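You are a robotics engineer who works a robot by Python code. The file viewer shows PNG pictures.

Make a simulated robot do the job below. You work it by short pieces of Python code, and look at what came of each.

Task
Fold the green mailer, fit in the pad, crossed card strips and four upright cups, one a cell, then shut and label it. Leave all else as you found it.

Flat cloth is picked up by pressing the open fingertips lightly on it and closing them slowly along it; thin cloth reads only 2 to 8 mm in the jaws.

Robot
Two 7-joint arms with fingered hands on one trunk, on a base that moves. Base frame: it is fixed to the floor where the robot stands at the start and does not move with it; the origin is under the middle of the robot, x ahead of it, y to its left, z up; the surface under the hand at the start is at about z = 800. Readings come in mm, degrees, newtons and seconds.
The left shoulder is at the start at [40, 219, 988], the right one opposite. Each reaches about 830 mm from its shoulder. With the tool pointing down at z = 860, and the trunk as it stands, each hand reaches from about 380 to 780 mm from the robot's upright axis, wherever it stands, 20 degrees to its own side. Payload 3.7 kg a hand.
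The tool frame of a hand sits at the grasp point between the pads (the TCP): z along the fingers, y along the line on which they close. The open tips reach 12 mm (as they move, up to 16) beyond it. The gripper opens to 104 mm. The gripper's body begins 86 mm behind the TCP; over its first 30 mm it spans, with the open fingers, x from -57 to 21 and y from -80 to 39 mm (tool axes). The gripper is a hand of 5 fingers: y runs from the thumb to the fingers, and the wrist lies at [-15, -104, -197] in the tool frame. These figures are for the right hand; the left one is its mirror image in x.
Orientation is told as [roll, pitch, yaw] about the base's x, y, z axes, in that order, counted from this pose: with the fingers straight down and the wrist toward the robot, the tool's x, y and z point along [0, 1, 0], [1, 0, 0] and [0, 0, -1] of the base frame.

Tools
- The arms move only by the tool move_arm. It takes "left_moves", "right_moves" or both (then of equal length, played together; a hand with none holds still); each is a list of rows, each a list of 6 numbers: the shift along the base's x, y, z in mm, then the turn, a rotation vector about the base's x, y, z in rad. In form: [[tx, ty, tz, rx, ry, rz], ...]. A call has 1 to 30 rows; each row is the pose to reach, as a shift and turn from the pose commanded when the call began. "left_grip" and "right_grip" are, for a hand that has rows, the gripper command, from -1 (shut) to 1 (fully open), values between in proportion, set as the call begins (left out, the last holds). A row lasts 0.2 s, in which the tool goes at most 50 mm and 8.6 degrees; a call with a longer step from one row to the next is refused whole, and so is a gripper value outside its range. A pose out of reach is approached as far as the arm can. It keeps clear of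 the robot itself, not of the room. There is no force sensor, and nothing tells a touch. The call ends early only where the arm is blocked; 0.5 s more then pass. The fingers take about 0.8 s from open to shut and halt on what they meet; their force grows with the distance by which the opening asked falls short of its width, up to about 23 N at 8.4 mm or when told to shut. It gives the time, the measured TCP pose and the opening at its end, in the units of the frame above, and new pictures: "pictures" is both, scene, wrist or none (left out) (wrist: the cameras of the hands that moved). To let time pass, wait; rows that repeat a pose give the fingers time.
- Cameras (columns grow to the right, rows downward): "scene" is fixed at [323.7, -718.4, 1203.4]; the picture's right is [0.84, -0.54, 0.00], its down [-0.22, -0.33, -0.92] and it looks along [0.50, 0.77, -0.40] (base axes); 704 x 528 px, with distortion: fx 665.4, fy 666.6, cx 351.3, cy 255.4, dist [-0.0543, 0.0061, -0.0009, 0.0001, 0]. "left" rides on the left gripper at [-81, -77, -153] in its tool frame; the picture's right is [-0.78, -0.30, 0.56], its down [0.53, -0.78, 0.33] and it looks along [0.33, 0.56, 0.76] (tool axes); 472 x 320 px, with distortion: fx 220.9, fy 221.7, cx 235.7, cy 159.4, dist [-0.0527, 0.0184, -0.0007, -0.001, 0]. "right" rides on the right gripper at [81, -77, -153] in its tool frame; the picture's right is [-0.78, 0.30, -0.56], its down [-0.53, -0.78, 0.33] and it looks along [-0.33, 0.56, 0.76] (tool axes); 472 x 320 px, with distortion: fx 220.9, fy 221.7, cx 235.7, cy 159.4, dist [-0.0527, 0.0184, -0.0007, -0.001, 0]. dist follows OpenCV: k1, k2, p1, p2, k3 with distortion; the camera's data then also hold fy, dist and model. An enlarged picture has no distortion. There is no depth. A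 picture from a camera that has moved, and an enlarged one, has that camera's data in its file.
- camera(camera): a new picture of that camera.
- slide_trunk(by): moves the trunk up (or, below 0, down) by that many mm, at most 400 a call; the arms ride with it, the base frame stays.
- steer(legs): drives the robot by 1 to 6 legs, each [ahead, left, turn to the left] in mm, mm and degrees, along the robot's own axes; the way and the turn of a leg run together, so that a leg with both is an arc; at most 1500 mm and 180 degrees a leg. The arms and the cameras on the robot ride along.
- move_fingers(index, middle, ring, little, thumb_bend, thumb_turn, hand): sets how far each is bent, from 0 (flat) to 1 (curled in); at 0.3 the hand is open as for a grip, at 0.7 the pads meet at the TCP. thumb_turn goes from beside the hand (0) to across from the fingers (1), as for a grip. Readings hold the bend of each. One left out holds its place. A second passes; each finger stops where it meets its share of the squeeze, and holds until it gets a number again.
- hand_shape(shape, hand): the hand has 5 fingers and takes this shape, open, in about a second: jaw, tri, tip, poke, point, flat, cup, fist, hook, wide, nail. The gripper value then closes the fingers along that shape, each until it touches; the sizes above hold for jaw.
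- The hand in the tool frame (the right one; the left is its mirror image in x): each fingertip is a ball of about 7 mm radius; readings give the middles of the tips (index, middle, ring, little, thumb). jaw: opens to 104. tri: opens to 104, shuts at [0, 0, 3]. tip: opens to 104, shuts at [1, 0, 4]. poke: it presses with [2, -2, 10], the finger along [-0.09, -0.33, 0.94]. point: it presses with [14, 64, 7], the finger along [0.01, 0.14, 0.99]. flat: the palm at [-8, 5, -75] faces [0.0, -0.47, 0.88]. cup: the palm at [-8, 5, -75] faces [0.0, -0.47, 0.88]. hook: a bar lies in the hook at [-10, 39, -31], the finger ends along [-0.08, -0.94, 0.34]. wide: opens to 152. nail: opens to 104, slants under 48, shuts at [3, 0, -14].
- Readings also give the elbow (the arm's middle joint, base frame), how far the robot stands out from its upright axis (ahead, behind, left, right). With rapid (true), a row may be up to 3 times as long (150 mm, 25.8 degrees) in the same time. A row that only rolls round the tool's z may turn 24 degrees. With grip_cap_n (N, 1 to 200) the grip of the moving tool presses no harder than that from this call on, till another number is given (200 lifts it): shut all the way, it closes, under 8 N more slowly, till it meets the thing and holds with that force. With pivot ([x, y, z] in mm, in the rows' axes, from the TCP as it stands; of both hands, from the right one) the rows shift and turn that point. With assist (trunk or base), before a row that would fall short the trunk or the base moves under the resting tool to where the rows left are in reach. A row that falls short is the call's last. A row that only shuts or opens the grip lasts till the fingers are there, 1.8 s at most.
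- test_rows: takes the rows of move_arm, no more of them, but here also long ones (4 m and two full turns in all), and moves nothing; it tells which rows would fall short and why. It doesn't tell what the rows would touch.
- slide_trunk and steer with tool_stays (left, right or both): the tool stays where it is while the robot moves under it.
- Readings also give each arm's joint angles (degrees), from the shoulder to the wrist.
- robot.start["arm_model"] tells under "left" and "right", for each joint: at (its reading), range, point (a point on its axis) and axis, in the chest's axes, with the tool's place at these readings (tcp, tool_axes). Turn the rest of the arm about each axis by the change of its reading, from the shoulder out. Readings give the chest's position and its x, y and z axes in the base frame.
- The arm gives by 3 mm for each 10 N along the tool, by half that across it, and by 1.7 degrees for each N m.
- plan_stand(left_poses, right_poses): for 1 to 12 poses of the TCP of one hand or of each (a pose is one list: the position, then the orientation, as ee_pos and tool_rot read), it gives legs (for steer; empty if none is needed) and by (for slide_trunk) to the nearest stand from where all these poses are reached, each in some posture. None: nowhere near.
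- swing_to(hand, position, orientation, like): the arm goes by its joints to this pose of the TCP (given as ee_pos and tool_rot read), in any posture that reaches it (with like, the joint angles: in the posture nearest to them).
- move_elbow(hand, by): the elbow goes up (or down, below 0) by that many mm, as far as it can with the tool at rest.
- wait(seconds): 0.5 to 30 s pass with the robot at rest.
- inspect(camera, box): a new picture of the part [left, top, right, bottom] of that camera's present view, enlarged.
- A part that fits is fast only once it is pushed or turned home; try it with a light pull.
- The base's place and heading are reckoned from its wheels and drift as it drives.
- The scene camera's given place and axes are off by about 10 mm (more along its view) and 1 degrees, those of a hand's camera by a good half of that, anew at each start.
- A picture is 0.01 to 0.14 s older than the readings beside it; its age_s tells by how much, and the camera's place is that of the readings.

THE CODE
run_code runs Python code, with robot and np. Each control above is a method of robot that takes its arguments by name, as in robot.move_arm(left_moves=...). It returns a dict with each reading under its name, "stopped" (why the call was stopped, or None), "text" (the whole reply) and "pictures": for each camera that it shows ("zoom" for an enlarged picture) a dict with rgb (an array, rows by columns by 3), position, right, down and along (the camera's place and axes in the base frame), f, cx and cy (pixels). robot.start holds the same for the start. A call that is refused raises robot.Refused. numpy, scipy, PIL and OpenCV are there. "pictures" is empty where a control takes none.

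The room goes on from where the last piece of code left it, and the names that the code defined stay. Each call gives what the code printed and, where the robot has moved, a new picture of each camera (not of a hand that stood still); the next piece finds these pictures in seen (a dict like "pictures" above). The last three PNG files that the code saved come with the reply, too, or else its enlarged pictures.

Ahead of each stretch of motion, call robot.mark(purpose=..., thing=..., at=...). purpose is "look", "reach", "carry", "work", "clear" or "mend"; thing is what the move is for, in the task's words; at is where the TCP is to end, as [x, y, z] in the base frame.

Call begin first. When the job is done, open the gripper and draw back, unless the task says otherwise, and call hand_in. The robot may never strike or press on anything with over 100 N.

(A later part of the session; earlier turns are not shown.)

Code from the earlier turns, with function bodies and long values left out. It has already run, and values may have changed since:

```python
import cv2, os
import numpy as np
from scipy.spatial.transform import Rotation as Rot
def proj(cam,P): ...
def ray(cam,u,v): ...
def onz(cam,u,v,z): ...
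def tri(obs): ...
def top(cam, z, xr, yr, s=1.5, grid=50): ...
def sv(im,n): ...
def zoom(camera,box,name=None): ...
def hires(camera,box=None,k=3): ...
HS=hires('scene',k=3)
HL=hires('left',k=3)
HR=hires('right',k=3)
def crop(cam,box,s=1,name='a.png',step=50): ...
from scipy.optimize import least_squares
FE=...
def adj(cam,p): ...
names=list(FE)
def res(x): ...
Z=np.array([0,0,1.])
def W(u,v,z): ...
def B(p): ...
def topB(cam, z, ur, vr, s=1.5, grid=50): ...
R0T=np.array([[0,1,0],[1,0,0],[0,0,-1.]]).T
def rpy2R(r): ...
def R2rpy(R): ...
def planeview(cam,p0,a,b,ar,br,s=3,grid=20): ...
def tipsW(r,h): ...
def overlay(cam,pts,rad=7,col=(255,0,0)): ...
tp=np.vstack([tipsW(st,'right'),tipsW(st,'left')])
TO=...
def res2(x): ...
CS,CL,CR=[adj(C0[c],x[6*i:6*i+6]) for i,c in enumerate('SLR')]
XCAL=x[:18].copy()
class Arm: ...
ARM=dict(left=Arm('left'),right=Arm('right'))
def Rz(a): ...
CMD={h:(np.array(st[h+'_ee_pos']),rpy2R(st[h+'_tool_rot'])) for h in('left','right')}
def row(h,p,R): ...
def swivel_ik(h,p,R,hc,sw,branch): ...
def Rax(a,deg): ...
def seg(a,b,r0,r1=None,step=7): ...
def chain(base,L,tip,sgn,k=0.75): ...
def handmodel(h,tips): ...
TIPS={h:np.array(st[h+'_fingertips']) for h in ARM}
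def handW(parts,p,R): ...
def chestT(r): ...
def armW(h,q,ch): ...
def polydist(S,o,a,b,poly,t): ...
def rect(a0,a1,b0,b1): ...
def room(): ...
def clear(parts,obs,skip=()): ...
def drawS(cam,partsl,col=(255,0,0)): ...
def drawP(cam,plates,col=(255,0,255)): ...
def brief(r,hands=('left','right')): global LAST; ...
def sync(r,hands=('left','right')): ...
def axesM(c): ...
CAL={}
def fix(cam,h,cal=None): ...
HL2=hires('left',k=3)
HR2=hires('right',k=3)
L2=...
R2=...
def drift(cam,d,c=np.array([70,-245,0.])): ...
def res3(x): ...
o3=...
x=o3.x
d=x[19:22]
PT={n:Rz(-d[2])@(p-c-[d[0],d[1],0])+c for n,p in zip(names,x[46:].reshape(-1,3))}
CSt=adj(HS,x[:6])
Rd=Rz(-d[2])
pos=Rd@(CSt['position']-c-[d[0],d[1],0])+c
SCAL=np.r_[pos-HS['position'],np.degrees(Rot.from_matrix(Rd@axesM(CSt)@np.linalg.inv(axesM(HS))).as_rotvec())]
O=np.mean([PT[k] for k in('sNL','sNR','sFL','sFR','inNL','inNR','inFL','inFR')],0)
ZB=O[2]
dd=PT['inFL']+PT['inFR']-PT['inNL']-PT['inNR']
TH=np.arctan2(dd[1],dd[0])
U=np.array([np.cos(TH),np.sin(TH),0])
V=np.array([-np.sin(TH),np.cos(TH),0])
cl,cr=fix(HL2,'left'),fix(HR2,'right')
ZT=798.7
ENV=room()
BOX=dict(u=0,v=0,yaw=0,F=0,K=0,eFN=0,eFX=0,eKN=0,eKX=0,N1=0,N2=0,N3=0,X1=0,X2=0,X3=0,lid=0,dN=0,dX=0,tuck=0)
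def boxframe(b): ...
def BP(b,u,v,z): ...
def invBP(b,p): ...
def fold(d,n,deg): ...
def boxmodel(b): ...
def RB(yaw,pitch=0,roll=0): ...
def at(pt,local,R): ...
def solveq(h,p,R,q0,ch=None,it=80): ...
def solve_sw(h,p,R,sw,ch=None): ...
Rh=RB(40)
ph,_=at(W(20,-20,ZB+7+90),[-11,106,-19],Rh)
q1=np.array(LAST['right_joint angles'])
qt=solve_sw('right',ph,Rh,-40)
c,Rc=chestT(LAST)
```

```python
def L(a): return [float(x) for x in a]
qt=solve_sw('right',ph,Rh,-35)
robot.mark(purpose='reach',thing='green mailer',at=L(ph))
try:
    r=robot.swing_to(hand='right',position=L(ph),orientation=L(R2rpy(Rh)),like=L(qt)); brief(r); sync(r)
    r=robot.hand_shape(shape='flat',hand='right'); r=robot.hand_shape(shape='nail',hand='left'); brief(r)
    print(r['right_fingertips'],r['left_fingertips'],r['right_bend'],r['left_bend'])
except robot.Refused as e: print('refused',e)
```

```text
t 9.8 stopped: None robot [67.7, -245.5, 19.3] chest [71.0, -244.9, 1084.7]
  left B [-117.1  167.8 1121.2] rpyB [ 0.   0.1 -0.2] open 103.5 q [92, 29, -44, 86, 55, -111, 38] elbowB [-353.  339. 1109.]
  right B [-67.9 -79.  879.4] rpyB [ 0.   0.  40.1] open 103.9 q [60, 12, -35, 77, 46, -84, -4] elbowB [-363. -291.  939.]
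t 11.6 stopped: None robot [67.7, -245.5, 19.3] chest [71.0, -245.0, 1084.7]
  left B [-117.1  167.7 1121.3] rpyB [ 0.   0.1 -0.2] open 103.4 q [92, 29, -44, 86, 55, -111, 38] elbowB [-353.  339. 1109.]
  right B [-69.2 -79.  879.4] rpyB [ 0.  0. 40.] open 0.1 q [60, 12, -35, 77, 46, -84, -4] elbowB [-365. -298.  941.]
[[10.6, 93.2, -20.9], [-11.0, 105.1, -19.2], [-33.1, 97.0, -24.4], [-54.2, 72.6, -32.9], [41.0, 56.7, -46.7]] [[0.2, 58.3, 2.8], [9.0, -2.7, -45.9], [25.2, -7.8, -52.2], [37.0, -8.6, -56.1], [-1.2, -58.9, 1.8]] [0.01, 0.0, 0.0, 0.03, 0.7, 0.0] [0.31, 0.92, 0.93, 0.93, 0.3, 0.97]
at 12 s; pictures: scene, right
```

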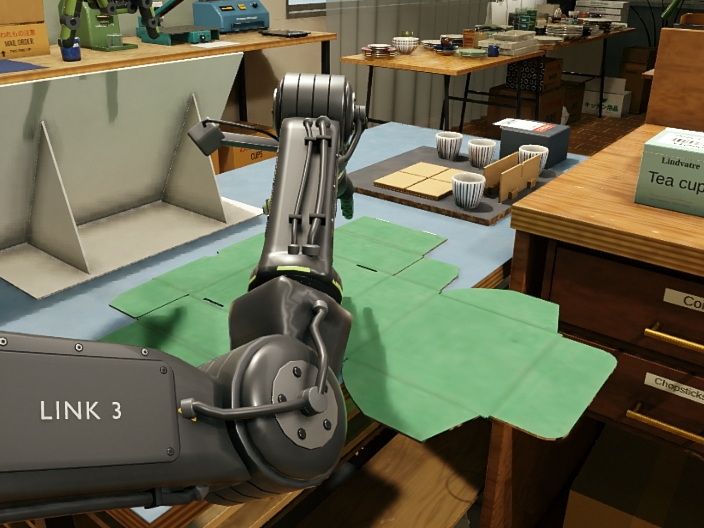

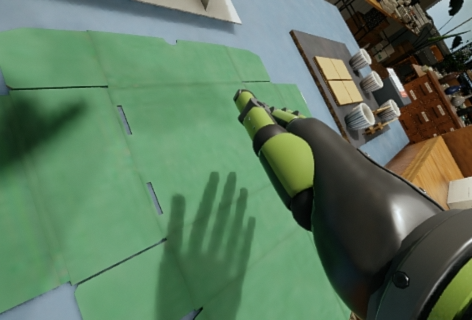

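```python
from scipy.spatial.transform import Slerp
def lerp(a,b,t): return a[0]+(b[0]-a[0])*t, Rot.from_rotvec(Rot.from_matrix(b[1]@a[1].T).as_rotvec()*t).as_matrix()@a[1]
def pdist(a,b): return np.linalg.norm(a[0]-b[0]),np.degrees(np.linalg.norm(Rot.from_matrix(b[1]@a[1].T).as_rotvec()))
def dense(ws,rnd=0.4):
    out=[ws[0]]; prev=ws[0]
    for i in range(1,len(ws)-1):
        if rnd>0:
            a=lerp(ws[i],ws[i-1],rnd); b=lerp(ws[i],ws[i+1],rnd)
            out+=[lerp(prev,a,t) for t in np.linspace(0,1,6)[1:]]
            out+=[lerp(lerp(a,ws[i],t),lerp(ws[i],b,t),t) for t in np.linspace(0,1,9)[1:]]; prev=b
        else: out.append(ws[i]); prev=ws[i]
    out+=[lerp(prev,ws[-1],t) for t in np.linspace(0,1,6)[1:]]
    return out
def path(h,ws,v=35,w=7,n=None,rnd=0.4,ease=(1,1),start=None):
    D=dense([start or CMD[h]]+list(ws),rnd)
    c=np.r_[0,np.cumsum([max(d/v,a/w,1e-6) for d,a in (pdist(D[i],D[i+1]) for i in range(len(D)-1))])]
    if n is None: n=max(1,int(np.ceil(c[-1]+0.5*ease[0]+0.9*ease[1]-1e-6)))
    wt=np.ones(n)
    if n>2:
        if ease[0]: wt[0]=0.5
        if ease[1]: wt[-1]=0.35; wt[-2]=0.75
    s=np.cumsum(wt)/wt.sum()*c[-1]; out=[]
    for x in s:
        i=min(max(np.searchsorted(c,x)-1,0),len(D)-2); out.append(lerp(D[i],D[i+1],min(1,(x-c[i])/(c[i+1]-c[i]))))
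    return out
def both(wl,wr,**k):
    n=max(len(path('left',wl,**k)),len(path('right',wr,**k))); return path('left',wl,n=n,**k),path('right',wr,n=n,**k)
def check(left=None,right=None,box=None,tips=None,skip=(),top=4,test=True,every=1,q0=None,verbose=True):
    ps=dict(left=left,right=right); n=max(len(p) for p in ps.values() if p); ch=chestT(LAST)
    q={h:np.array((q0 or {}).get(h,LAST[h+'_joint angles'])) for h in ARM}; hm={h:handmodel(h,(tips or {}).get(h,TIPS[h])) for h in ARM}
    worst={}; bad=[]
    for i in range(n):
        parts={}
        for h in ARM:
            p,R=ps[h][min(i,len(ps[h])-1)] if ps[h] else CMD[h]
            if ps[h]:
                q[h],ep,er=solveq(h,p,R,q[h],ch)
                if ep>1.5 or er>1: bad.append((h,i,round(ep),round(er)))
            parts[h]={**handW(hm[h],p,R),**armW(h,q[h],ch)}
        if i%every and i<n-1: continue
        obs=dict(ENV)
        if box is not None: obs.update(boxmodel(box[i] if isinstance(box,list) else box))
        res_=[]
        for h in ARM:
            if ps[h] or isinstance(box,list): res_+=[(d,h[0]+':'+k,o) for d,k,o in clear(parts[h],obs,skip)[:12]]
        res_+=[(d,'l:'+k,'r:'+o) for d,k,o in clear(parts['left'],parts['right'])[:2]]
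        for d,k,o in res_:
            if (k,o) not in worst or d<worst[k,o][0]: worst[k,o]=(d,i)
    wl=sorted((d,k,o,i) for (k,o),(d,i) in worst.items())
    if verbose:
        print(n,'rows; closest:',wl[:top]); 
        print('  arm:',[w for w in wl if w[2] in('stand','gusN','gusF','cab','tea') or w[2][:2]=='r:' or w[1][2:] in('fore','upper','wrist','cam')][:3])
        for h in ARM:
            if ps[h]: print('  ',h,'q',q[h].round(0).astype(int).tolist(),'elbow',B(armW(h,q[h],ch)['fore'][0,:3]).round(0))
        if bad: print('  IK short',bad[:6])
    if test and n<=30:
        t=robot.test_rows(**{h+'_moves':[row(h,*x) for x in ps[h]] for h in ARM if ps[h]})['text']
        print('  ',[l for l in t.split('\n') if 'fingertips' not in l])
    return wl,q
def go(left=None,right=None,show=True,**k):
    ps=dict(left=left,right=right); n=max(len(p) for p in ps.values() if p)
    for h in ARM:
        if ps[h]: ps[h]=list(ps[h])+[ps[h][-1]]*(n-len(ps[h]))
    for i0 in range(0,n,30):
        r=robot.move_arm(**{h+'_moves':[row(h,*x) for x in ps[h][i0:i0+30]] for h in ARM if ps[h]},**k)
        if r['stopped']:
            print('STOPPED',r['text']); sync(r,[h for h in ARM if ps[h]]); break
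        for h in ARM:
            if ps[h]: CMD[h]=ps[h][i0:i0+30][-1]
    global LAST
    LAST=r
    for h in ARM: TIPS[h]=np.array(r[h+'_fingertips'])
    if show:
        hs=[h for h in ARM if ps[h]]; brief(r,hs)
        for h in hs:
            e=np.array(r[h+'_ee_pos'])-CMD[h][0]; print('  ',h,'lag',np.round([e@U,e@V,e[2]],1),'deg',round(pdist(CMD[h],(CMD[h][0],rpy2R(r[h+'_tool_rot'])))[1],1),'tipsB',B(tipsW(r,h)).round(1).tolist())
    return r
def Rdown(yaw,n):
    "orientation with the tool direction n pointing straight down, the hand heading at yaw"
    n=np.asarray(n,float)/np.linalg.norm(n); R=RB(yaw); a=R@n; ax=np.cross(a,-Z)
    return Rax(ax,np.degrees(np.arccos(a@-Z)))@R
NFLAT=np.array([-0.09,-0.2,1]); Rh=Rdown(40,NFLAT); MID=TIPS['right'][1]
pr=[at(W(20,-20,ZB+7+25),MID,Rh),at(W(20,-20,ZB+7-3),MID,Rh)]
RF=RB(-70,-15)
NAIL40=TIPS['left'].copy(); NAIL40[0]=[-2,28,-5]; NAIL40[4]=[-2,-28,-5]
pl=[(W(-190,70,1010),RB(-30,-5)),at(W(-215,85,ZT+75),NAIL40[4],RF)]
a,b=both(pl,pr)
_=check(a,b,BOX,tips=dict(left=NAIL40))
```

```text
12 rows; closest: [(-3.1, 'r:middle_tip', 'base', 11), (-1.8, 'r:index_tip', 'base', 11), (-1.5, 'r:ring_tip', 'base', 11), (-0.5, 'r:middle', 'base', 11)]
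  arm: [(12.7, 'l:fore', 'stand', 10), (19.4, 'l:wrist', 'stand', 11), (79.8, 'l:index', 'r:cam', 11)]
   left q [47, 39, -39, 107, 82, -67, -23] elbow [-439.  388.  921.]
   right q [43, 14, -32, 75, 48, -61, -14] elbow [-413. -305.  871.]
   ['every row is in reach']
at 12 s; pictures: scene
```

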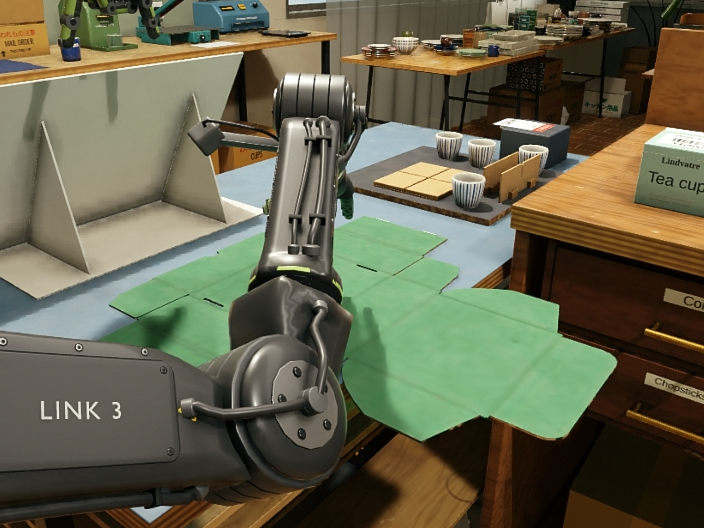

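```python
RF=RB(-58,-15)
pl=[(W(-190,60,1010),RB(-25,-5)),at(W(-205,70,ZT+55),NAIL40[4],RF)]
a,b=both(pl,pr)
wl,_=check(a,b,BOX,tips=dict(left=NAIL40),test=False)
if min(w[0] for w in wl if w[2]=='stand')>30:
    robot.mark(purpose='reach',thing='green mailer',at=L(b[-1][0]))
    r=go(a,b,left_grip=-0.25); print(r['left_fingertips'],r['left_bend'],r['right_fingertips'])
```

```text
11 rows; closest: [(-3.1, 'r:middle_tip', 'base', 10), (-1.8, 'r:index_tip', 'base', 10), (-1.5, 'r:ring_tip', 'base', 10), (-0.5, 'r:middle', 'base', 10)]
  arm: [(40.5, 'l:fore', 'stand', 8), (49.7, 'l:wrist', 'stand', 9), (70.1, 'l:index', 'r:cam', 10)]
   left q [46, 39, -45, 109, 68, -60, -7] elbow [-441.  389.  920.]
   right q [43, 14, -32, 75, 48, -61, -14] elbow [-413. -305.  871.]
t 15.0 stopped: None robot [67.7, -245.5, 19.3] chest [71.0, -244.1, 1085.3]
  left B [-188.5   47.4  856.3] rpyB [  0.  -15.1 -57.7] open 40.4 q [51, 43, -52, 110, 69, -55, -4] elbowB [-438.  402.  943.]
  right B [-64.6 -74.7 768.5] rpyB [  5.3 -11.4  39.5] open 0.1 q [43, 15, -32, 75, 49, -60, -13] elbowB [-412. -309.  872.]
   left lag [-0.2  0.4  0.2] deg 0.3 tipsB [[-176.9, 27.5, 876.8], [-189.8, 66.1, 900.2], [-178.7, 78.5, 907.6], [-171.6, 88.4, 913.9], [-205.9, 71.7, 863.9]]
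   right lag [ 0.3 -1.2  1.2] deg 0.2 tipsB [[-2.6, -11.1, 810.9], [21.4, -19.5, 808.4], [28.4, -43.2, 808.9], [22.3, -77.0, 810.1], [-51.8, -18.2, 829.2]]
[[-0.8, 27.6, -13.8], [8.9, -4.5, -46.7], [24.9, -7.0, -55.0], [36.2, -9.7, -62.3], [-1.7, -26.8, -15.1]] [0.65, 0.93, 0.95, 0.96, 0.43, 1.0] [[11.9, 94.9, -23.1], [-10.2, 107.4, -20.1], [-32.6, 98.0, -24.6], [-54.2, 72.6, -32.9], [40.0, 56.9, -47.0]]
at 15 s; pictures: scene, right, left
```

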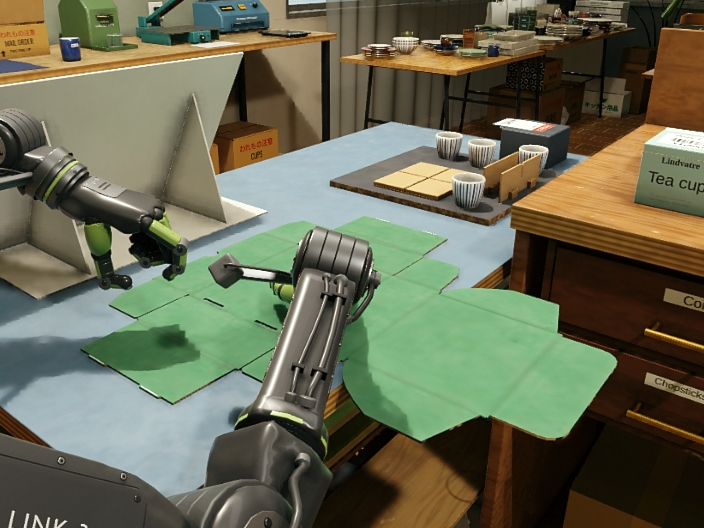

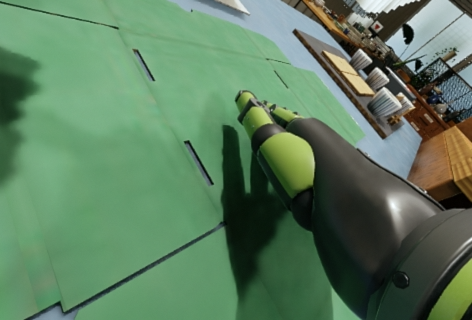

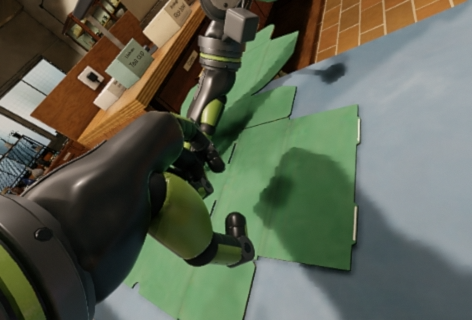

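```python
def pose(h,r=None):
    r=r or LAST; return np.array(r[h+'_ee_pos']),rpy2R(r[h+'_tool_rot'])
def zfix(camera,box): return fix(zoom(camera,box),camera)
def zat(camera,P,half=40):
    """enlarged, corrected picture round a point; half in mm"""
    c=fix(robot.camera(camera=camera)['pictures'][camera],camera); uv=proj(c,P); d=(P-c['position'])@c['along']; H,Wd=c['rgb'].shape[:2]
    hw=min(Wd/2,max(Wd/12,c['f']*half/d)); hh=hw*H/Wd
    u=min(max(uv[0],hw),Wd-hw); v=min(max(uv[1],hh),H-hh)
    return zfix(camera,[max(0,round(u-hw)),max(0,round(v-hh)),min(Wd,round(u+hw)),min(H,round(v+hh))])
p,R=pose('left'); tw=tipsW(LAST,'left')
zs=zat('scene',(tw[0]+tw[4])/2+10*Z,55); zl=zat('left',tw[4],35)
sv(overlay(zs,tw[[0,4]])['rgb'],'a.png')
sv(np.hstack([planeview(zs,p-R[:,0]*1.5,R[:,1],R[:,2],(-65,55),(-60,10),7,10),planeview(zl,p-R[:,0]*1.5,R[:,1],R[:,2],(-65,-5),(-60,10),7,10)]),'b.png')
sv(cv2.resize(overlay(zl,tw[[0,4]])['rgb'],None,fx=2,fy=2,interpolation=cv2.INTER_CUBIC),'c.png')
```

```text
at 15 s; pictures: a.png, b.png, c.png
```

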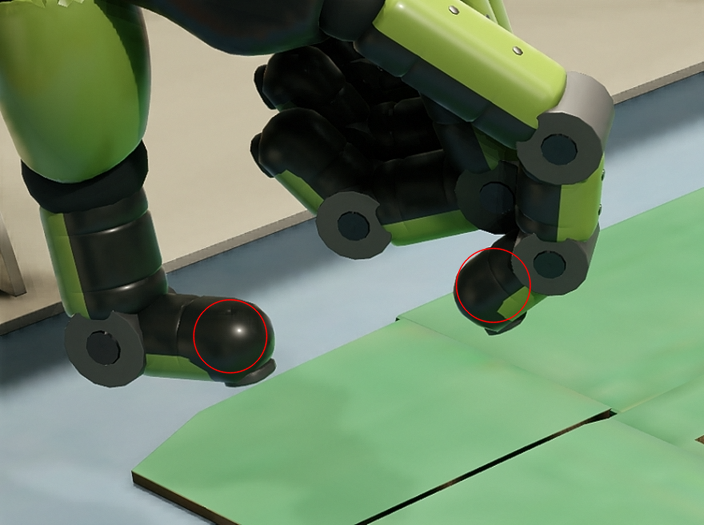

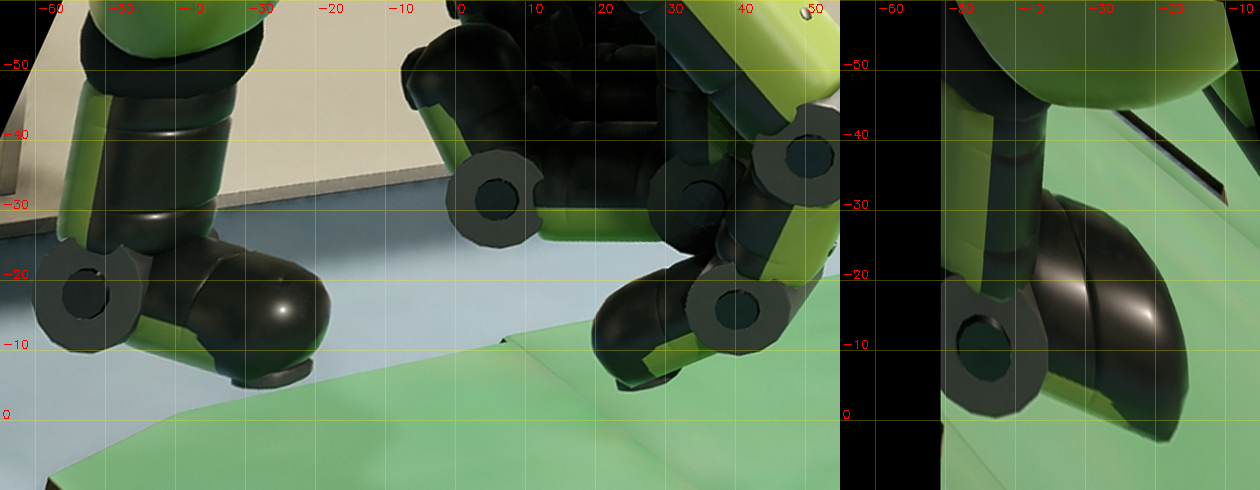

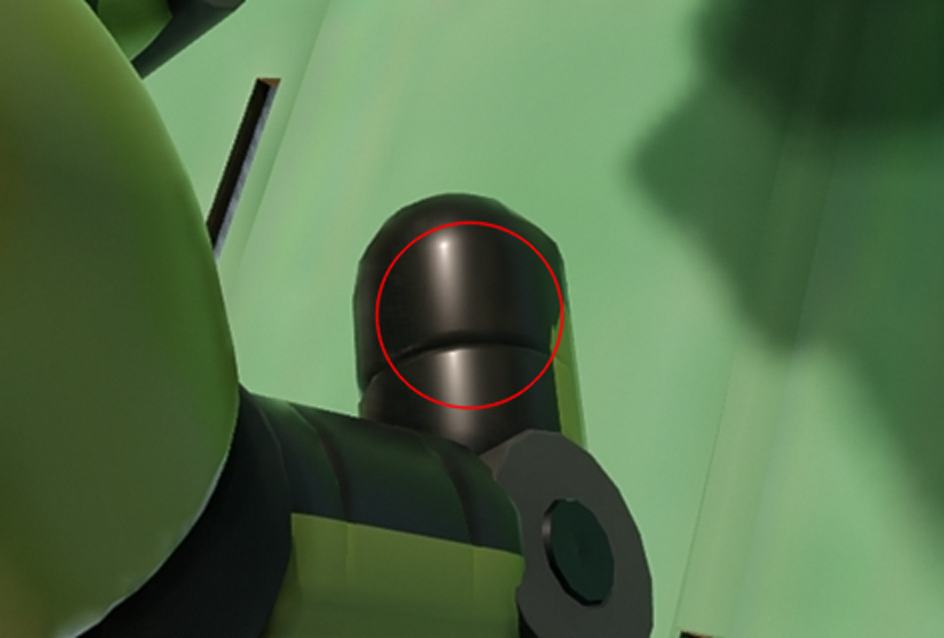

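```python
P,e=tri([(zs,103,348),(zl,289,275)]); print('IP cap in tool',R.T@(P-p),e)
P,e=tri([(zs,231,336),(zl,231,149)]); print('ball in tool',R.T@(P-p),e)
Rh_=CMD['right'][1]; p0=CMD['right'][0]
b=path('right',[(p0-1.5*Z,Rh_),(p0-1.5*Z-125*U-60*V,Rh_)],v=28,rnd=0)
b=[(p0-1.5*Z,Rh_)]+path('right',[(p0-1.5*Z-125*U-60*V,Rh_)],v=28,start=(p0-1.5*Z,Rh_))
_=check(None,b,None)
```

```text
IP cap in tool [ -7.95050813 -47.83409665 -20.83881068] [np.float64(0.8), np.float64(0.8)]
ball in tool [ -2.15009473 -25.91618913 -15.44179082] [np.float64(0.4), np.float64(0.4)]
8 rows; closest: [(-0.2, 'r:middle_tip', 'table', 0), (0.4, 'r:ring_tip', 'table', 0), (1.7, 'r:little_tip', 'table', 0), (2.3, 'r:index_tip', 'table', 0)]
  arm: [(51.4, 'r:wrist', 'table', 0), (67.9, 'l:index', 'r:cam', 0), (83.4, 'l:index', 'r:thumb_tip', 4)]
   right q [23, 31, -27, 108, 49, -65, -4] elbow [-513. -394.  839.]
   ['every row is in reach']
at 15 s; pictures: scene
```

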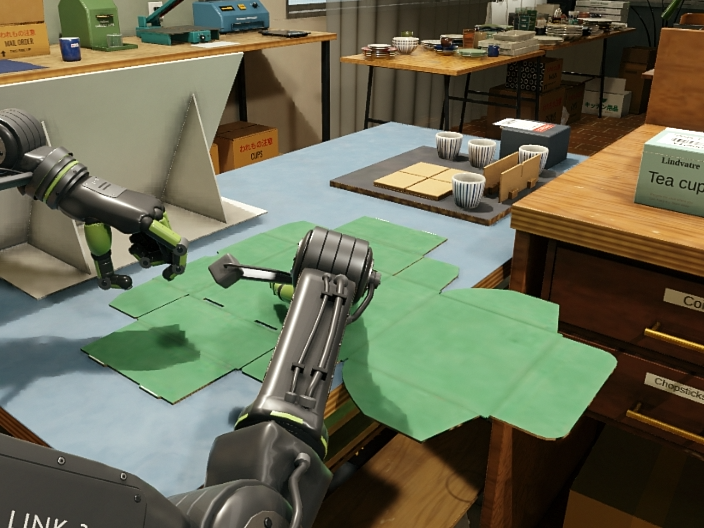

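```python
robot.mark(purpose='work',thing='green mailer',at=L(b[-1][0]))
r=go(None,b)
BOX.update(u=-125,v=-60)
def views(cams=('scene','left','right'),b=None,k=2,model=True):
    out={}
    for c,n in zip(cams,('a.png','b.png','c.png')):
        cam=fix(robot.camera(camera=c)['pictures'][c],c); out[c]=cam
        big=dict(cam); big['rgb']=cv2.resize(cam['rgb'],None,fx=k,fy=k,interpolation=cv2.INTER_CUBIC)
        big['f']*=k;big['fy']*=k;big['cx']=cam['cx']*k+(k-1)/2;big['cy']=cam['cy']*k+(k-1)/2
        sv((drawP(big,boxmodel(b or BOX)) if model else big)['rgb'],n)
    return out
_=views()
```

```text
t 17.1 stopped: None robot [67.7, -245.5, 19.3] chest [70.5, -244.5, 1085.3]
  right B [-189.9 -134.1  766.5] rpyB [  5.1 -11.8  39.5] open 0.1 q [23, 31, -26, 109, 49, -64, -4] elbowB [-516. -398.  838.]
   right lag [-0.1 -0.6  0.7] deg 0.5 tipsB [[-126.6, -69.6, 810.3], [-104.4, -78.9, 807.2], [-97.2, -102.7, 807.7], [-102.3, -135.3, 809.7], [-177.5, -77.7, 827.4]]
at 17 s; pictures: scene, right, a.png, b.png, c.png
```

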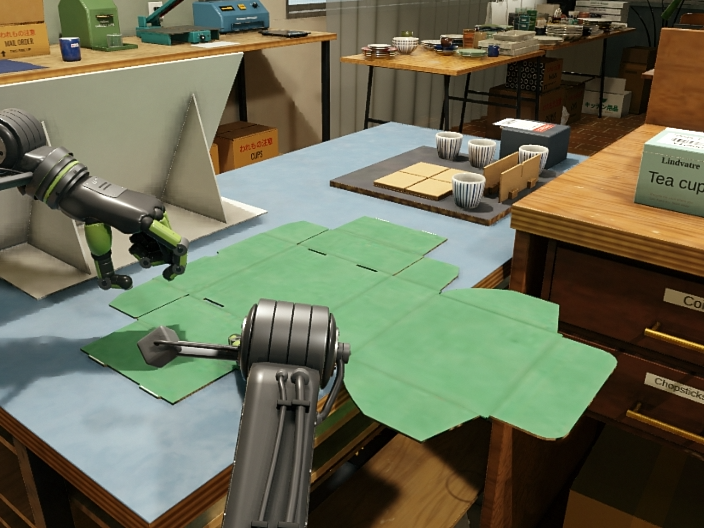

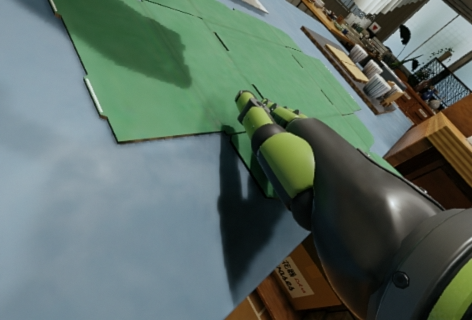

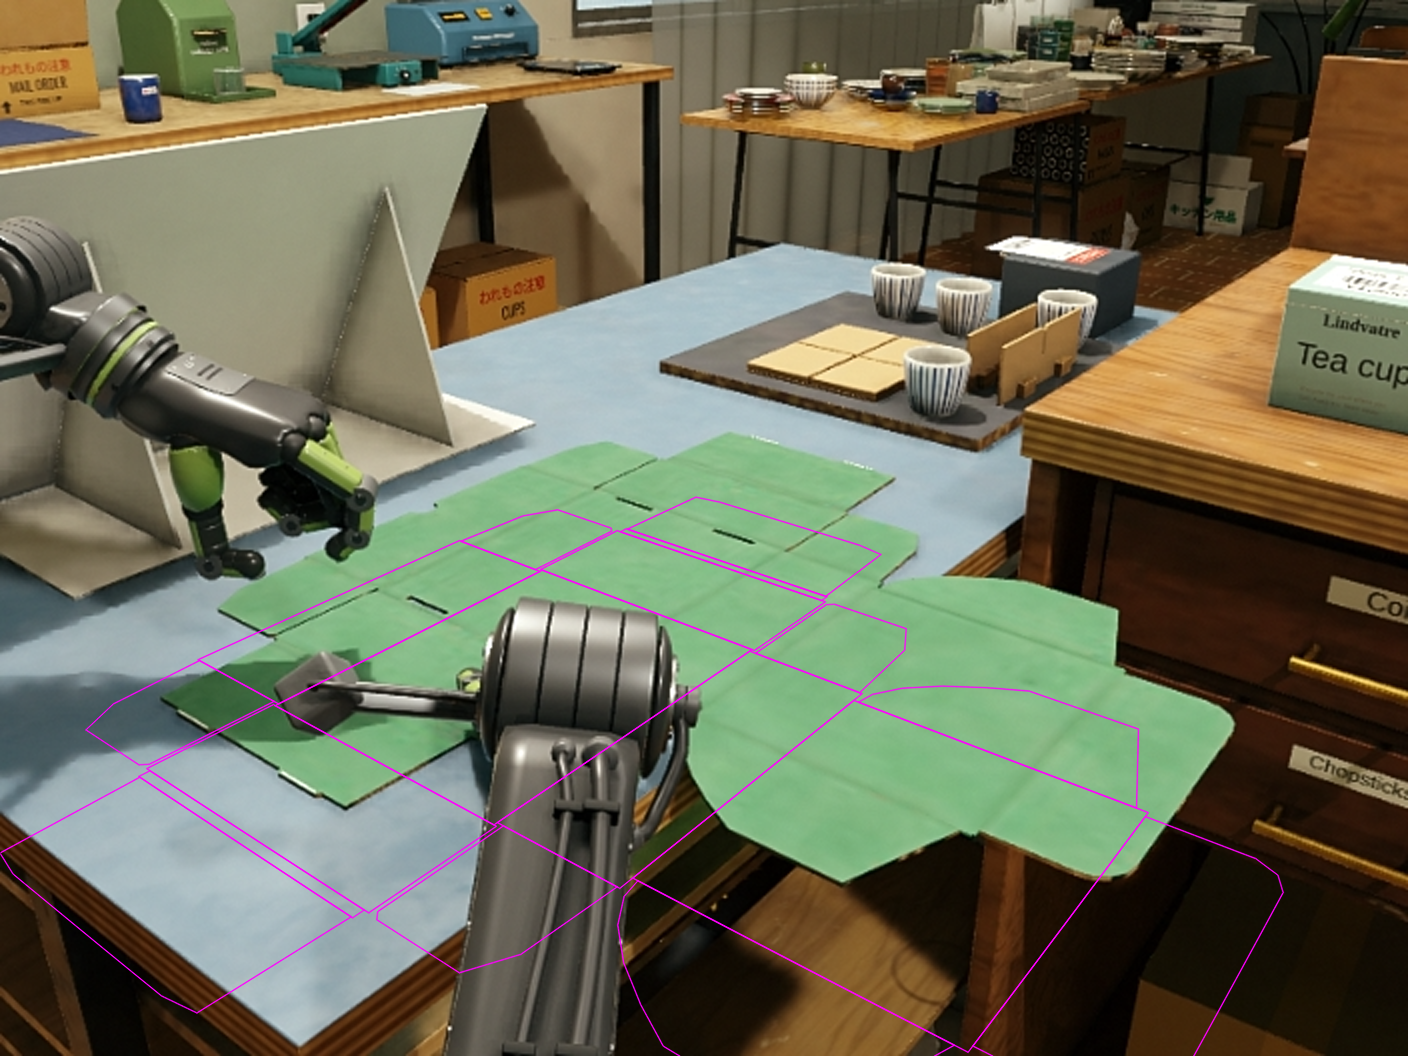

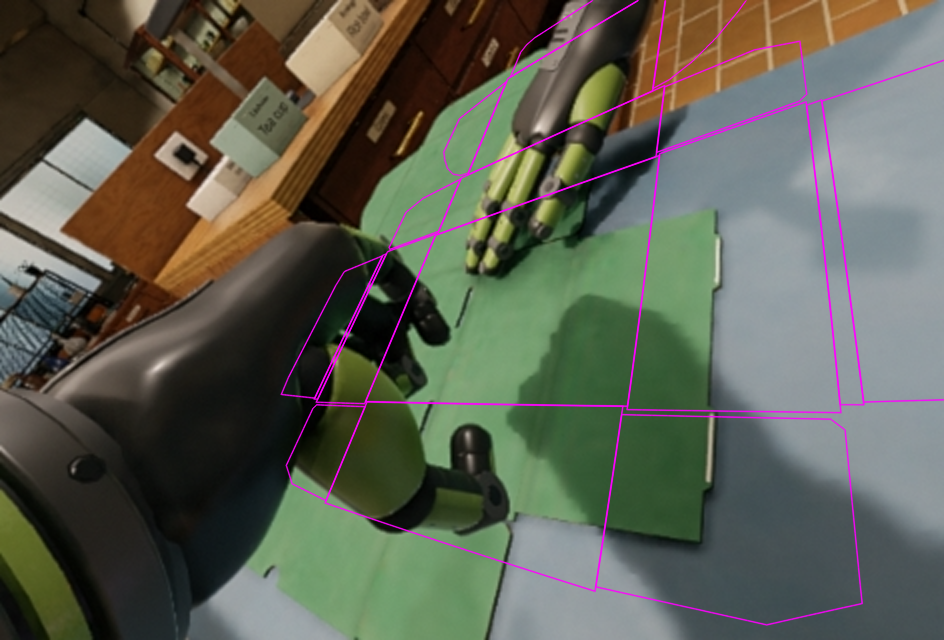

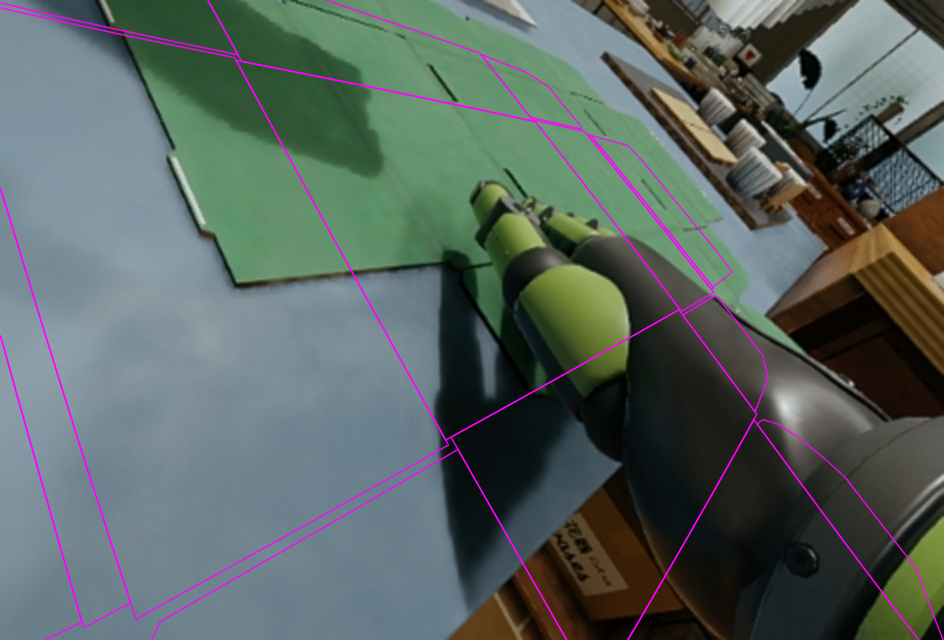

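```python
BOX.update(u=0,v=0)
tw=tipsW(LAST,'right'); print(LAST['right_fingertips'],LAST['right_bend'])
zl=zat('left',tw[1],50)
sv(cv2.resize(zl['rgb'],None,fx=2,fy=2,interpolation=cv2.INTER_CUBIC),'a.png')
sv(cv2.resize(drawP(overlay(zl,tw),boxmodel(BOX))['rgb'],None,fx=2,fy=2,interpolation=cv2.INTER_CUBIC),'b.png')
```

```text
[[11.7, 96.9, -23.6], [-10.0, 107.3, -20.1], [-32.6, 98.0, -24.6], [-53.8, 74.3, -33.5], [40.0, 56.9, -47.0]] [0.0, 0.0, 0.0, 0.02, 0.7, 0.0]
at 17 s; pictures: a.png, b.png
```

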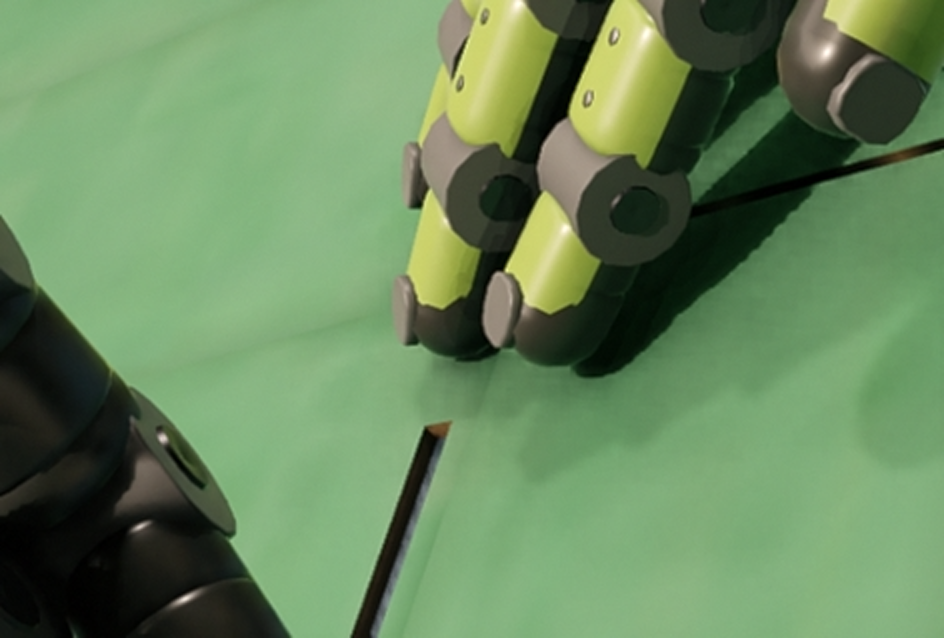

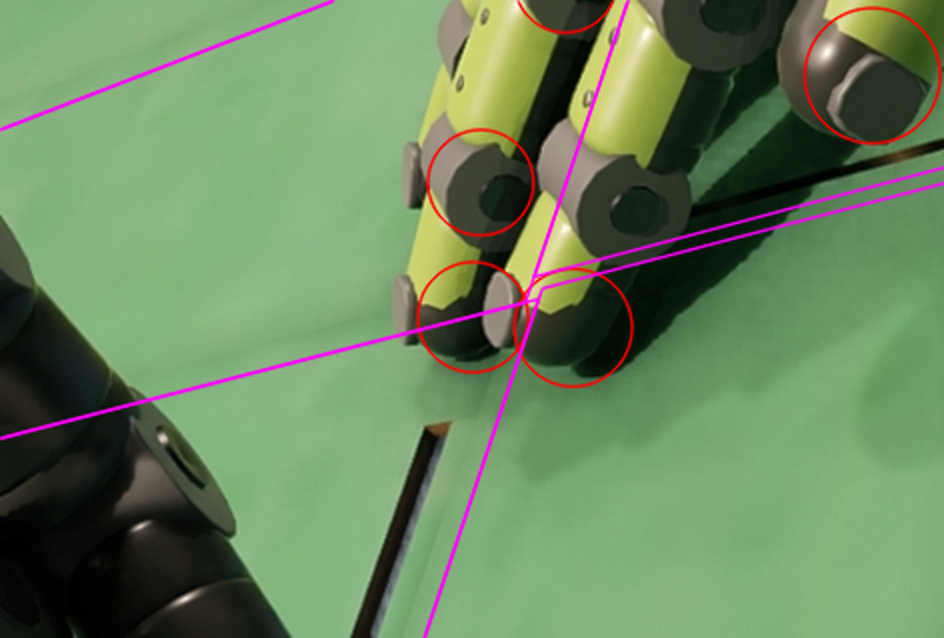

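```python
MID=TIPS['right'][1].copy(); Rh=Rdown(40,[-0.04,-0.22,1])
tp0=CMD['right'][0]+CMD['right'][1]@MID; print(B(tp0))
ZP=801.3
b=path('right',[at(W(-95,-75,825),MID,Rh),at(W(20,-20,828),MID,Rh),at(W(20,-20,ZP),MID,Rh)],v=32)
robot.mark(purpose='mend',thing='green mailer',at=L(b[-1][0]))
r=go(None,b); print(r['right_fingertips'])
b=path('right',[at(W(20-36,-20-17,ZP),MID,Rh)],v=20,ease=(1,0))
robot.mark(purpose='work',thing='green mailer',at=L(b[-1][0]))
r=go(None,b); print(r['right_fingertips'])
BOX.update(u=-36,v=-17); _=views(('scene',))
```

```text
[-104.06571294  -78.04396999  805.53995496]
t 19.0 stopped: None robot [67.7, -245.5, 19.3] chest [70.0, -244.3, 1085.0]
  right B [-63.  -76.5 763.4] rpyB [  2.2 -13.   39.7] open 0.1 q [42, 15, -33, 77, 46, -58, -13] elbowB [-422. -315.  864.]
   right lag [ 1.2 -0.5  4.4] deg 0.6 tipsB [[-1.9, -13.2, 809.5], [21.3, -21.6, 808.2], [28.2, -43.2, 809.2], [22.2, -78.5, 809.8], [-53.1, -18.7, 823.5]]
[[10.7, 95.6, -24.8], [-10.7, 107.5, -21.6], [-31.6, 99.5, -25.3], [-54.7, 73.2, -32.8], [40.0, 56.9, -47.0]]
t 20.1 stopped: None robot [67.8, -245.5, 19.3] chest [70.5, -244.0, 1085.0]
  right B [-99.6 -91.5 761.4] rpyB [  2.  -13.   39.7] open 0.1 q [36, 20, -32, 88, 45, -60, -9] elbowB [-449. -339.  851.]
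   right lag [0.6 1.5 2.4] deg 0.7 tipsB [[-37.4, -28.0, 808.0], [-15.1, -36.4, 806.4], [-6.7, -59.6, 810.5], [-14.4, -93.4, 807.9], [-89.8, -33.6, 821.3]]
[[10.1, 96.6, -25.2], [-10.8, 107.8, -21.7], [-33.7, 100.6, -28.4], [-54.7, 73.2, -32.8], [40.0, 56.9, -47.0]]
at 20 s; pictures: scene, right, a.png
```

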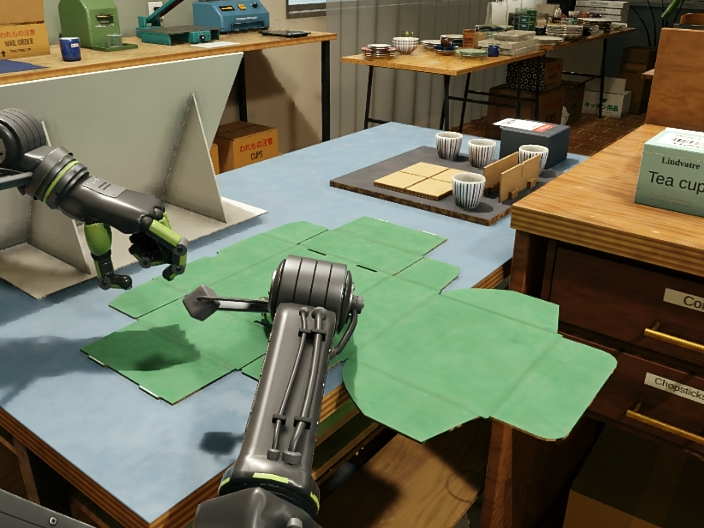

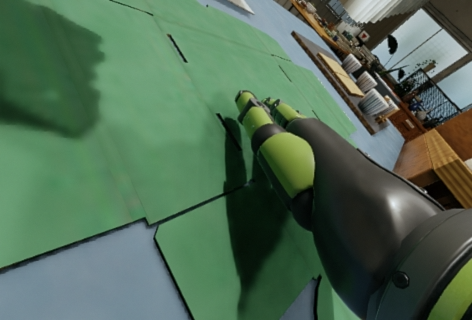

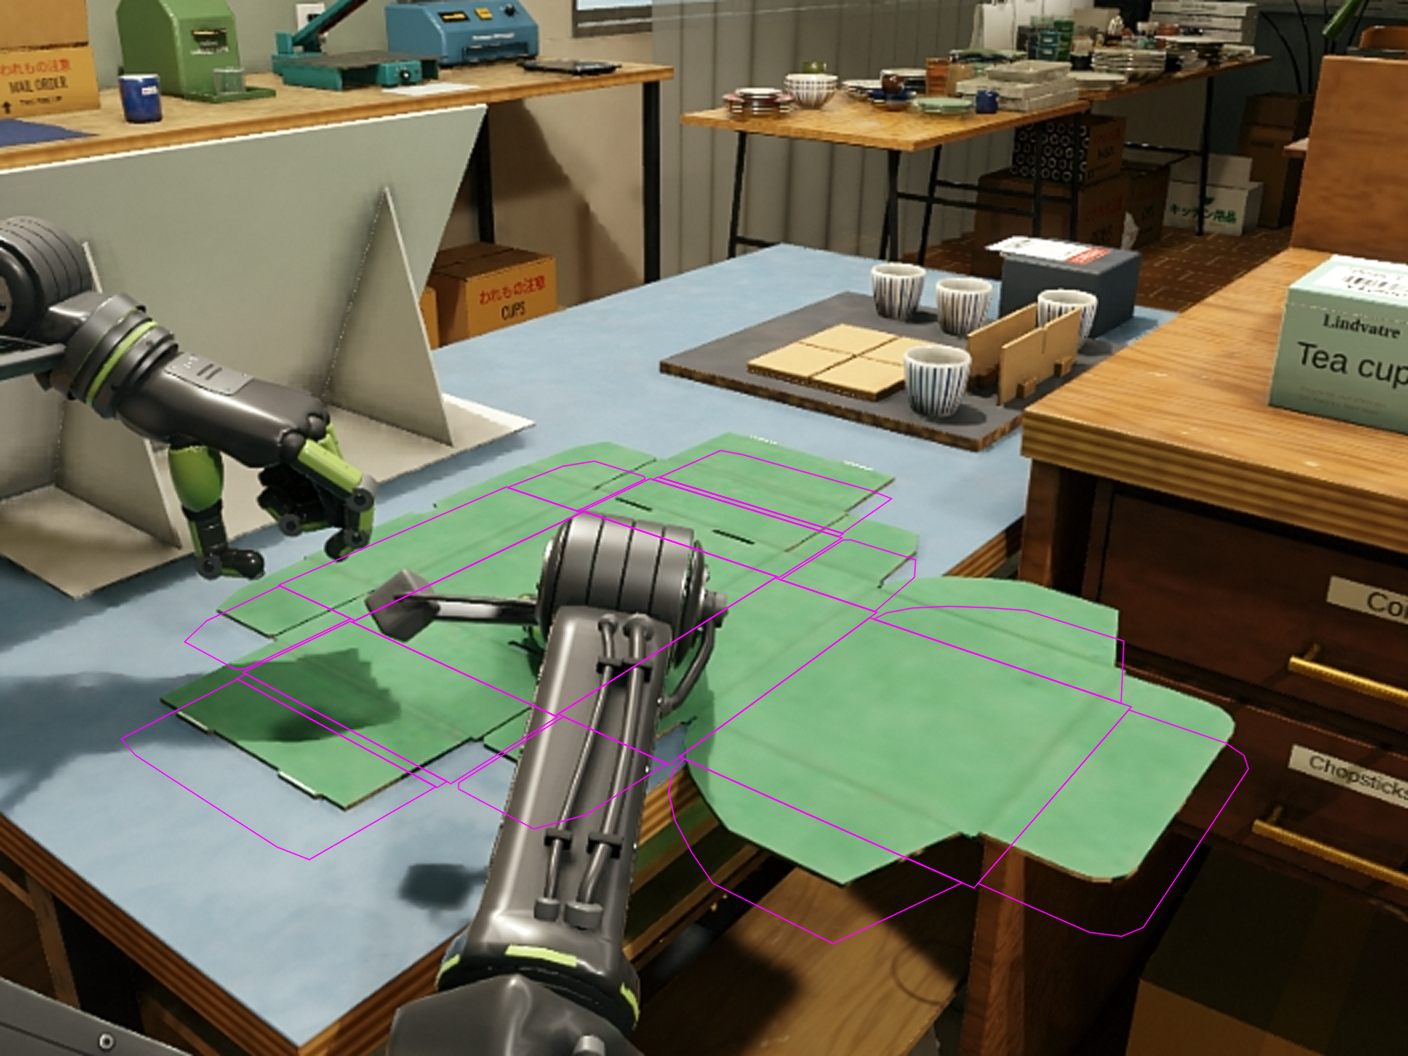

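```python
BOX.update(u=0,v=0)
JAW=np.array([[6,59,3],[-11,59,4],[-28,60,0],[-43,57,-19],[0,-60,2.]]); JAWS=np.array([[6,7,4],[-11,7,4],[-27,8,0],[-42,10,-12],[0,-8,3.]])
def jaw(op,h='right'):
    t=op/104; T=JAWS+(JAW-JAWS)*t; T[:,0]*=1 if h=='right' else -1; return T
def lidframe(b):
    o,a,dl,_,_=boxmodel(b)['lid']; return o,a,dl,np.cross(dl,a)*1.0
def lidgrip(b,yaw,palmup,pu=-143,pl=100):
    o,a,dl,n=lidframe(b); n=np.cross(a,-dl)
    z=np.cos(np.radians(yaw))*a-np.sin(np.radians(yaw))*dl; y=-n if palmup else n
    return o+pu*a+pl*dl,np.array([np.cross(y,z),y,z]).T
b1=dict(BOX,u=-131,v=-60)
seq=[BOX,b1]+[dict(b1,K=k,lid=-0.85*k) for k in (30,60,90,112)]
for palmup,via in ((0,0),(1,1),(1,-1)):
  for yaw in (0,25,45):
    g=[lidgrip(b,yaw,palmup) for b in seq]
    pre=(g[0][0]-60*g[0][1][:,2],g[0][1]); up=(CMD['right'][0]+60*Z,CMD['right'][1])
    if palmup:
        ax=pre[1]@[0,.6,.8]; mid=(W(-200,-280,930),Rax(ax,-via*90)@pre[1]); ws=[up,mid,pre]+g
    else: ws=[up,(W(-170,-330,860),RB(yaw,-45)),pre]+g
    ps=path('right',ws,rnd=0); q=np.array(LAST['right_joint angles']); Q=[];bad=0
    for p,R in ps:
        q,ep,er=solveq('right',p,R,q); Q.append(q); bad=max(bad,ep,er)
    Q=np.array(Q)
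    t=robot.test_rows(right_moves=[row('right',*x) for x in ws])['text'].split('\n')[0]
    print(palmup,via,yaw,len(ps),'bad',round(bad),'min',Q.min(0).round().astype(int).tolist(),'max',Q.max(0).round().astype(int).tolist(),'end',Q[-1].round().astype(int).tolist(),t[:150])
```

```text
0 0 0 28 bad 0 min [-27, 2, -32, 80, -13, -67, -9] max [40, 34, 12, 124, 46, 52, 18] end [-27, 5, 1, 123, -13, 31, 1] every row is in reach
0 0 25 28 bad 0 min [-18, -1, -32, 71, 46, -73, -126] max [40, 48, 33, 121, 141, -21, -5] end [-18, -1, 21, 121, 122, -51, -112] every row is in reach
0 0 45 28 bad 0 min [-11, 11, -32, 54, 46, -87, -116] max [40, 43, 29, 114, 142, -49, -6] end [-11, 13, 20, 114, 125, -61, -97] every row is in reach
1 1 0 44 bad 41 min [-13, -21, -32, 89, -41, -101, -9] max [40, 24, 26, 142, 46, -62, 165] end [-10, -21, -19, 142, -41, -79, 165] right hand would fall short: row 6, 7, 8, 9 (row 6: joint 4 at its end (1 is at the shoulder); short by 10.0 mm and 1.0 degrees; the last pose is in r
1 1 25 41 bad 37 min [-4, -9, -32, 89, 24, -107, -9] max [40, 28, 41, 142, 51, -62, 158] end [9, 9, 5, 142, 24, -107, 158] right hand would fall short: row 7, 8, 9 (row 7: joint 4 at its end (1 is at the shoulder); short by 7.0 mm and 1.0 degrees; the last pose is in reach
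1 1 45 39 bad 4 min [-6, 13, -32, 89, 46, -108, -9] max [40, 35, 35, 142, 71, -62, 155] end [8, 21, 11, 142, 49, -108, 155] every row is in reach
1 -1 0 38 bad 41 min [-15, 7, -79, 89, -34, -99, -170] max [47, 80, -6, 142, 46, -58, -6] end [3, 7, -31, 142, -34, -99, -170] right hand would fall short: row 6, 7, 8, 9 (row 6: joint 4 at its end (1 is at the shoulder); short by 12.0 mm and 1.0 degrees; the last pose is in r
1 -1 25 39 bad 37 min [-10, 20, -57, 89, -16, -88, -170] max [42, 99, 1, 142, 56, -19, -6] end [11, 43, -13, 142, 37, -88, -170] right hand would fall short: row 7, 8, 9 (row 7: joint 4 at its end (1 is at the shoulder); short by 10.0 mm and 1.0 degrees; the last pose is in reac
1 -1 45 41 bad 6 min [8, 20, -145, 89, -123, -68, -170] max [112, 98, -19, 142, 90, 47, 18] end [79, 83, -91, 142, -123, 47, 18] every row is in reach
at 20 s; pictures: scene
```

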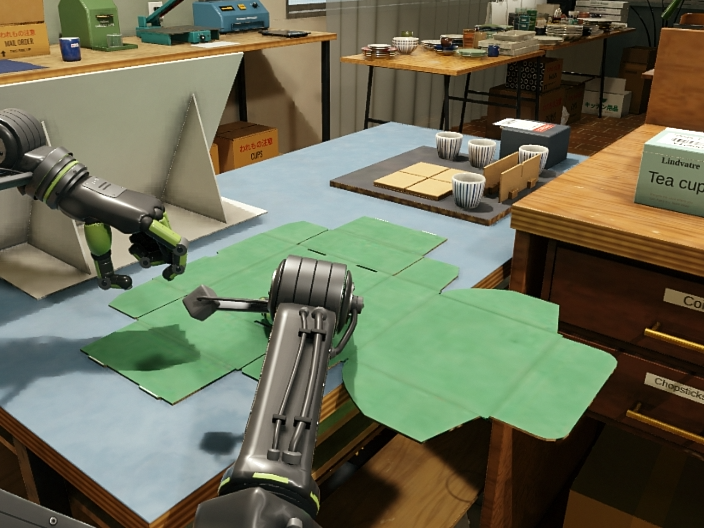

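```python
YG=40
g0=lidgrip(BOX,YG,0,-138,95); g0=(g0[0]-1.0*Z,g0[1])
up=(CMD['right'][0]+95*Z-40*U-30*V,RB(40,-20))
a=path('right',[(CMD['right'][0]+45*Z,CMD['right'][1]),up],v=40)
robot.mark(purpose='reach',thing='lid of the green mailer',at=L(g0[0]))
_=check(None,a,BOX,test=False)
r=go(None,a,show=False)
r=robot.hand_shape(shape='jaw',hand='right'); brief(r,['right'])
zt=g0[1][:,2]
ws=[(W(-210,-270,880),RB(YG,-45)),(g0[0]-95*zt+15*Z,RB(YG,-80)),(g0[0]-45*zt,g0[1]),g0]
b=path('right',ws,v=38)
_=check(None,b,BOX,tips=dict(right=jaw(50)),top=6)
```

```text
5 rows; closest: [(10.0, 'r:middle_tip', 'base', 0), (11.7, 'r:little_tip', 'K', 0), (11.8, 'r:index_tip', 'base', 0), (12.2, 'r:middle', 'base', 0)]
  arm: [(64.9, 'l:index', 'r:thumb_tip', 3), (68.2, 'l:index', 'r:thumb', 3)]
   right q [33, 29, -25, 109, 48, -66, -3] elbow [-470. -382.  858.]
t 22.7 stopped: None robot [67.7, -245.5, 19.3] chest [71.2, -245.0, 1084.2]
  right B [-140.9 -124.4  852.4] rpyB [ -0.1 -19.9  40.1] open 98.3 q [33, 29, -25, 109, 48, -66, -3] elbowB [-470. -387.  857.]
14 rows; closest: [(22.5, 'r:index_tip', 'dN', 12), (22.5, 'r:middle_tip', 'dN', 12), (23.1, 'r:little_tip', 'dN', 12), (23.5, 'r:ring_tip', 'dN', 12), (23.8, 'r:palm', 'dN', 13), (24.4, 'r:thumb_tip', 'dN', 11)]
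  arm: [(109.0, 'l:index', 'r:index', 0), (119.4, 'l:index', 'r:palm', 0), (143.8, 'l:index', 'r:index_tip', 1)]
   right q [15, 9, 19, 58, 137, -78, -119] elbow [-537. -293.  788.]
   ['every row is in reach']
at 23 s; pictures: scene, right
```

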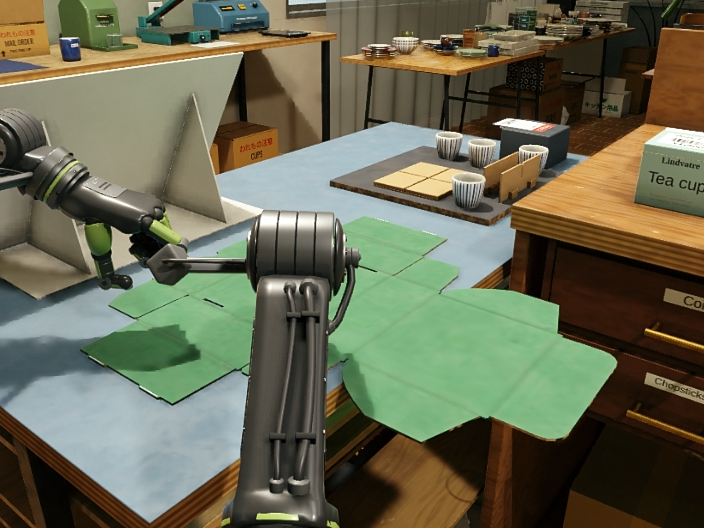

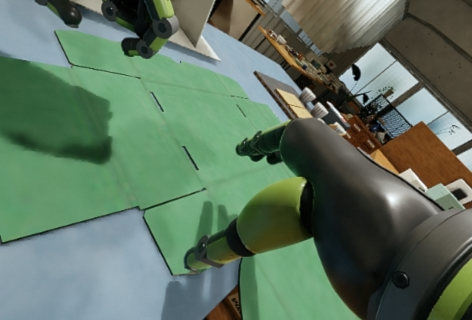

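```python
r=go(None,b,right_grip=0.0)
r=go(None,[b[-1]],right_grip=-1.0); print(r['right_fingertips'])
_=views(('scene',))
```

```text
t 25.9 stopped: None robot [67.7, -245.5, 19.3] chest [70.9, -245.2, 1084.7]
  right B [-138.2 -259.5  801.7] rpyB [ 38.  -89.8   2.3] open 52.7 q [16, 7, 22, 59, 133, -79, -117] elbowB [-536. -287.  788.]
   right lag [-0.2 -0.   2.5] deg 0.3 tipsB [[-139.4, -252.2, 837.0], [-128.0, -265.4, 836.2], [-119.0, -280.4, 836.0], [-120.2, -299.6, 838.2], [-136.2, -257.6, 767.8]]
t 28.8 stopped: None robot [67.7, -245.5, 19.3] chest [70.7, -245.2, 1084.7]
  right B [-138.7 -259.8  801.8] rpyB [ 28.8 -89.7  11.6] open 0.0 q [16, 7, 22, 59, 133, -79, -117] elbowB [-538. -284.  791.]
   right lag [-0.7 -0.3  2.6] deg 0.5 tipsB [[-140.1, -252.7, 806.5], [-129.2, -266.0, 807.1], [-121.0, -280.2, 804.6], [-120.2, -299.2, 805.0], [-138.7, -257.3, 795.3]]
[[6.3, 4.7, 3.6], [-10.9, 5.3, 3.2], [-27.1, 2.9, 0.3], [-42.0, 3.3, -11.4], [1.8, -6.5, 1.7]]
at 29 s; pictures: scene, right, a.png
```

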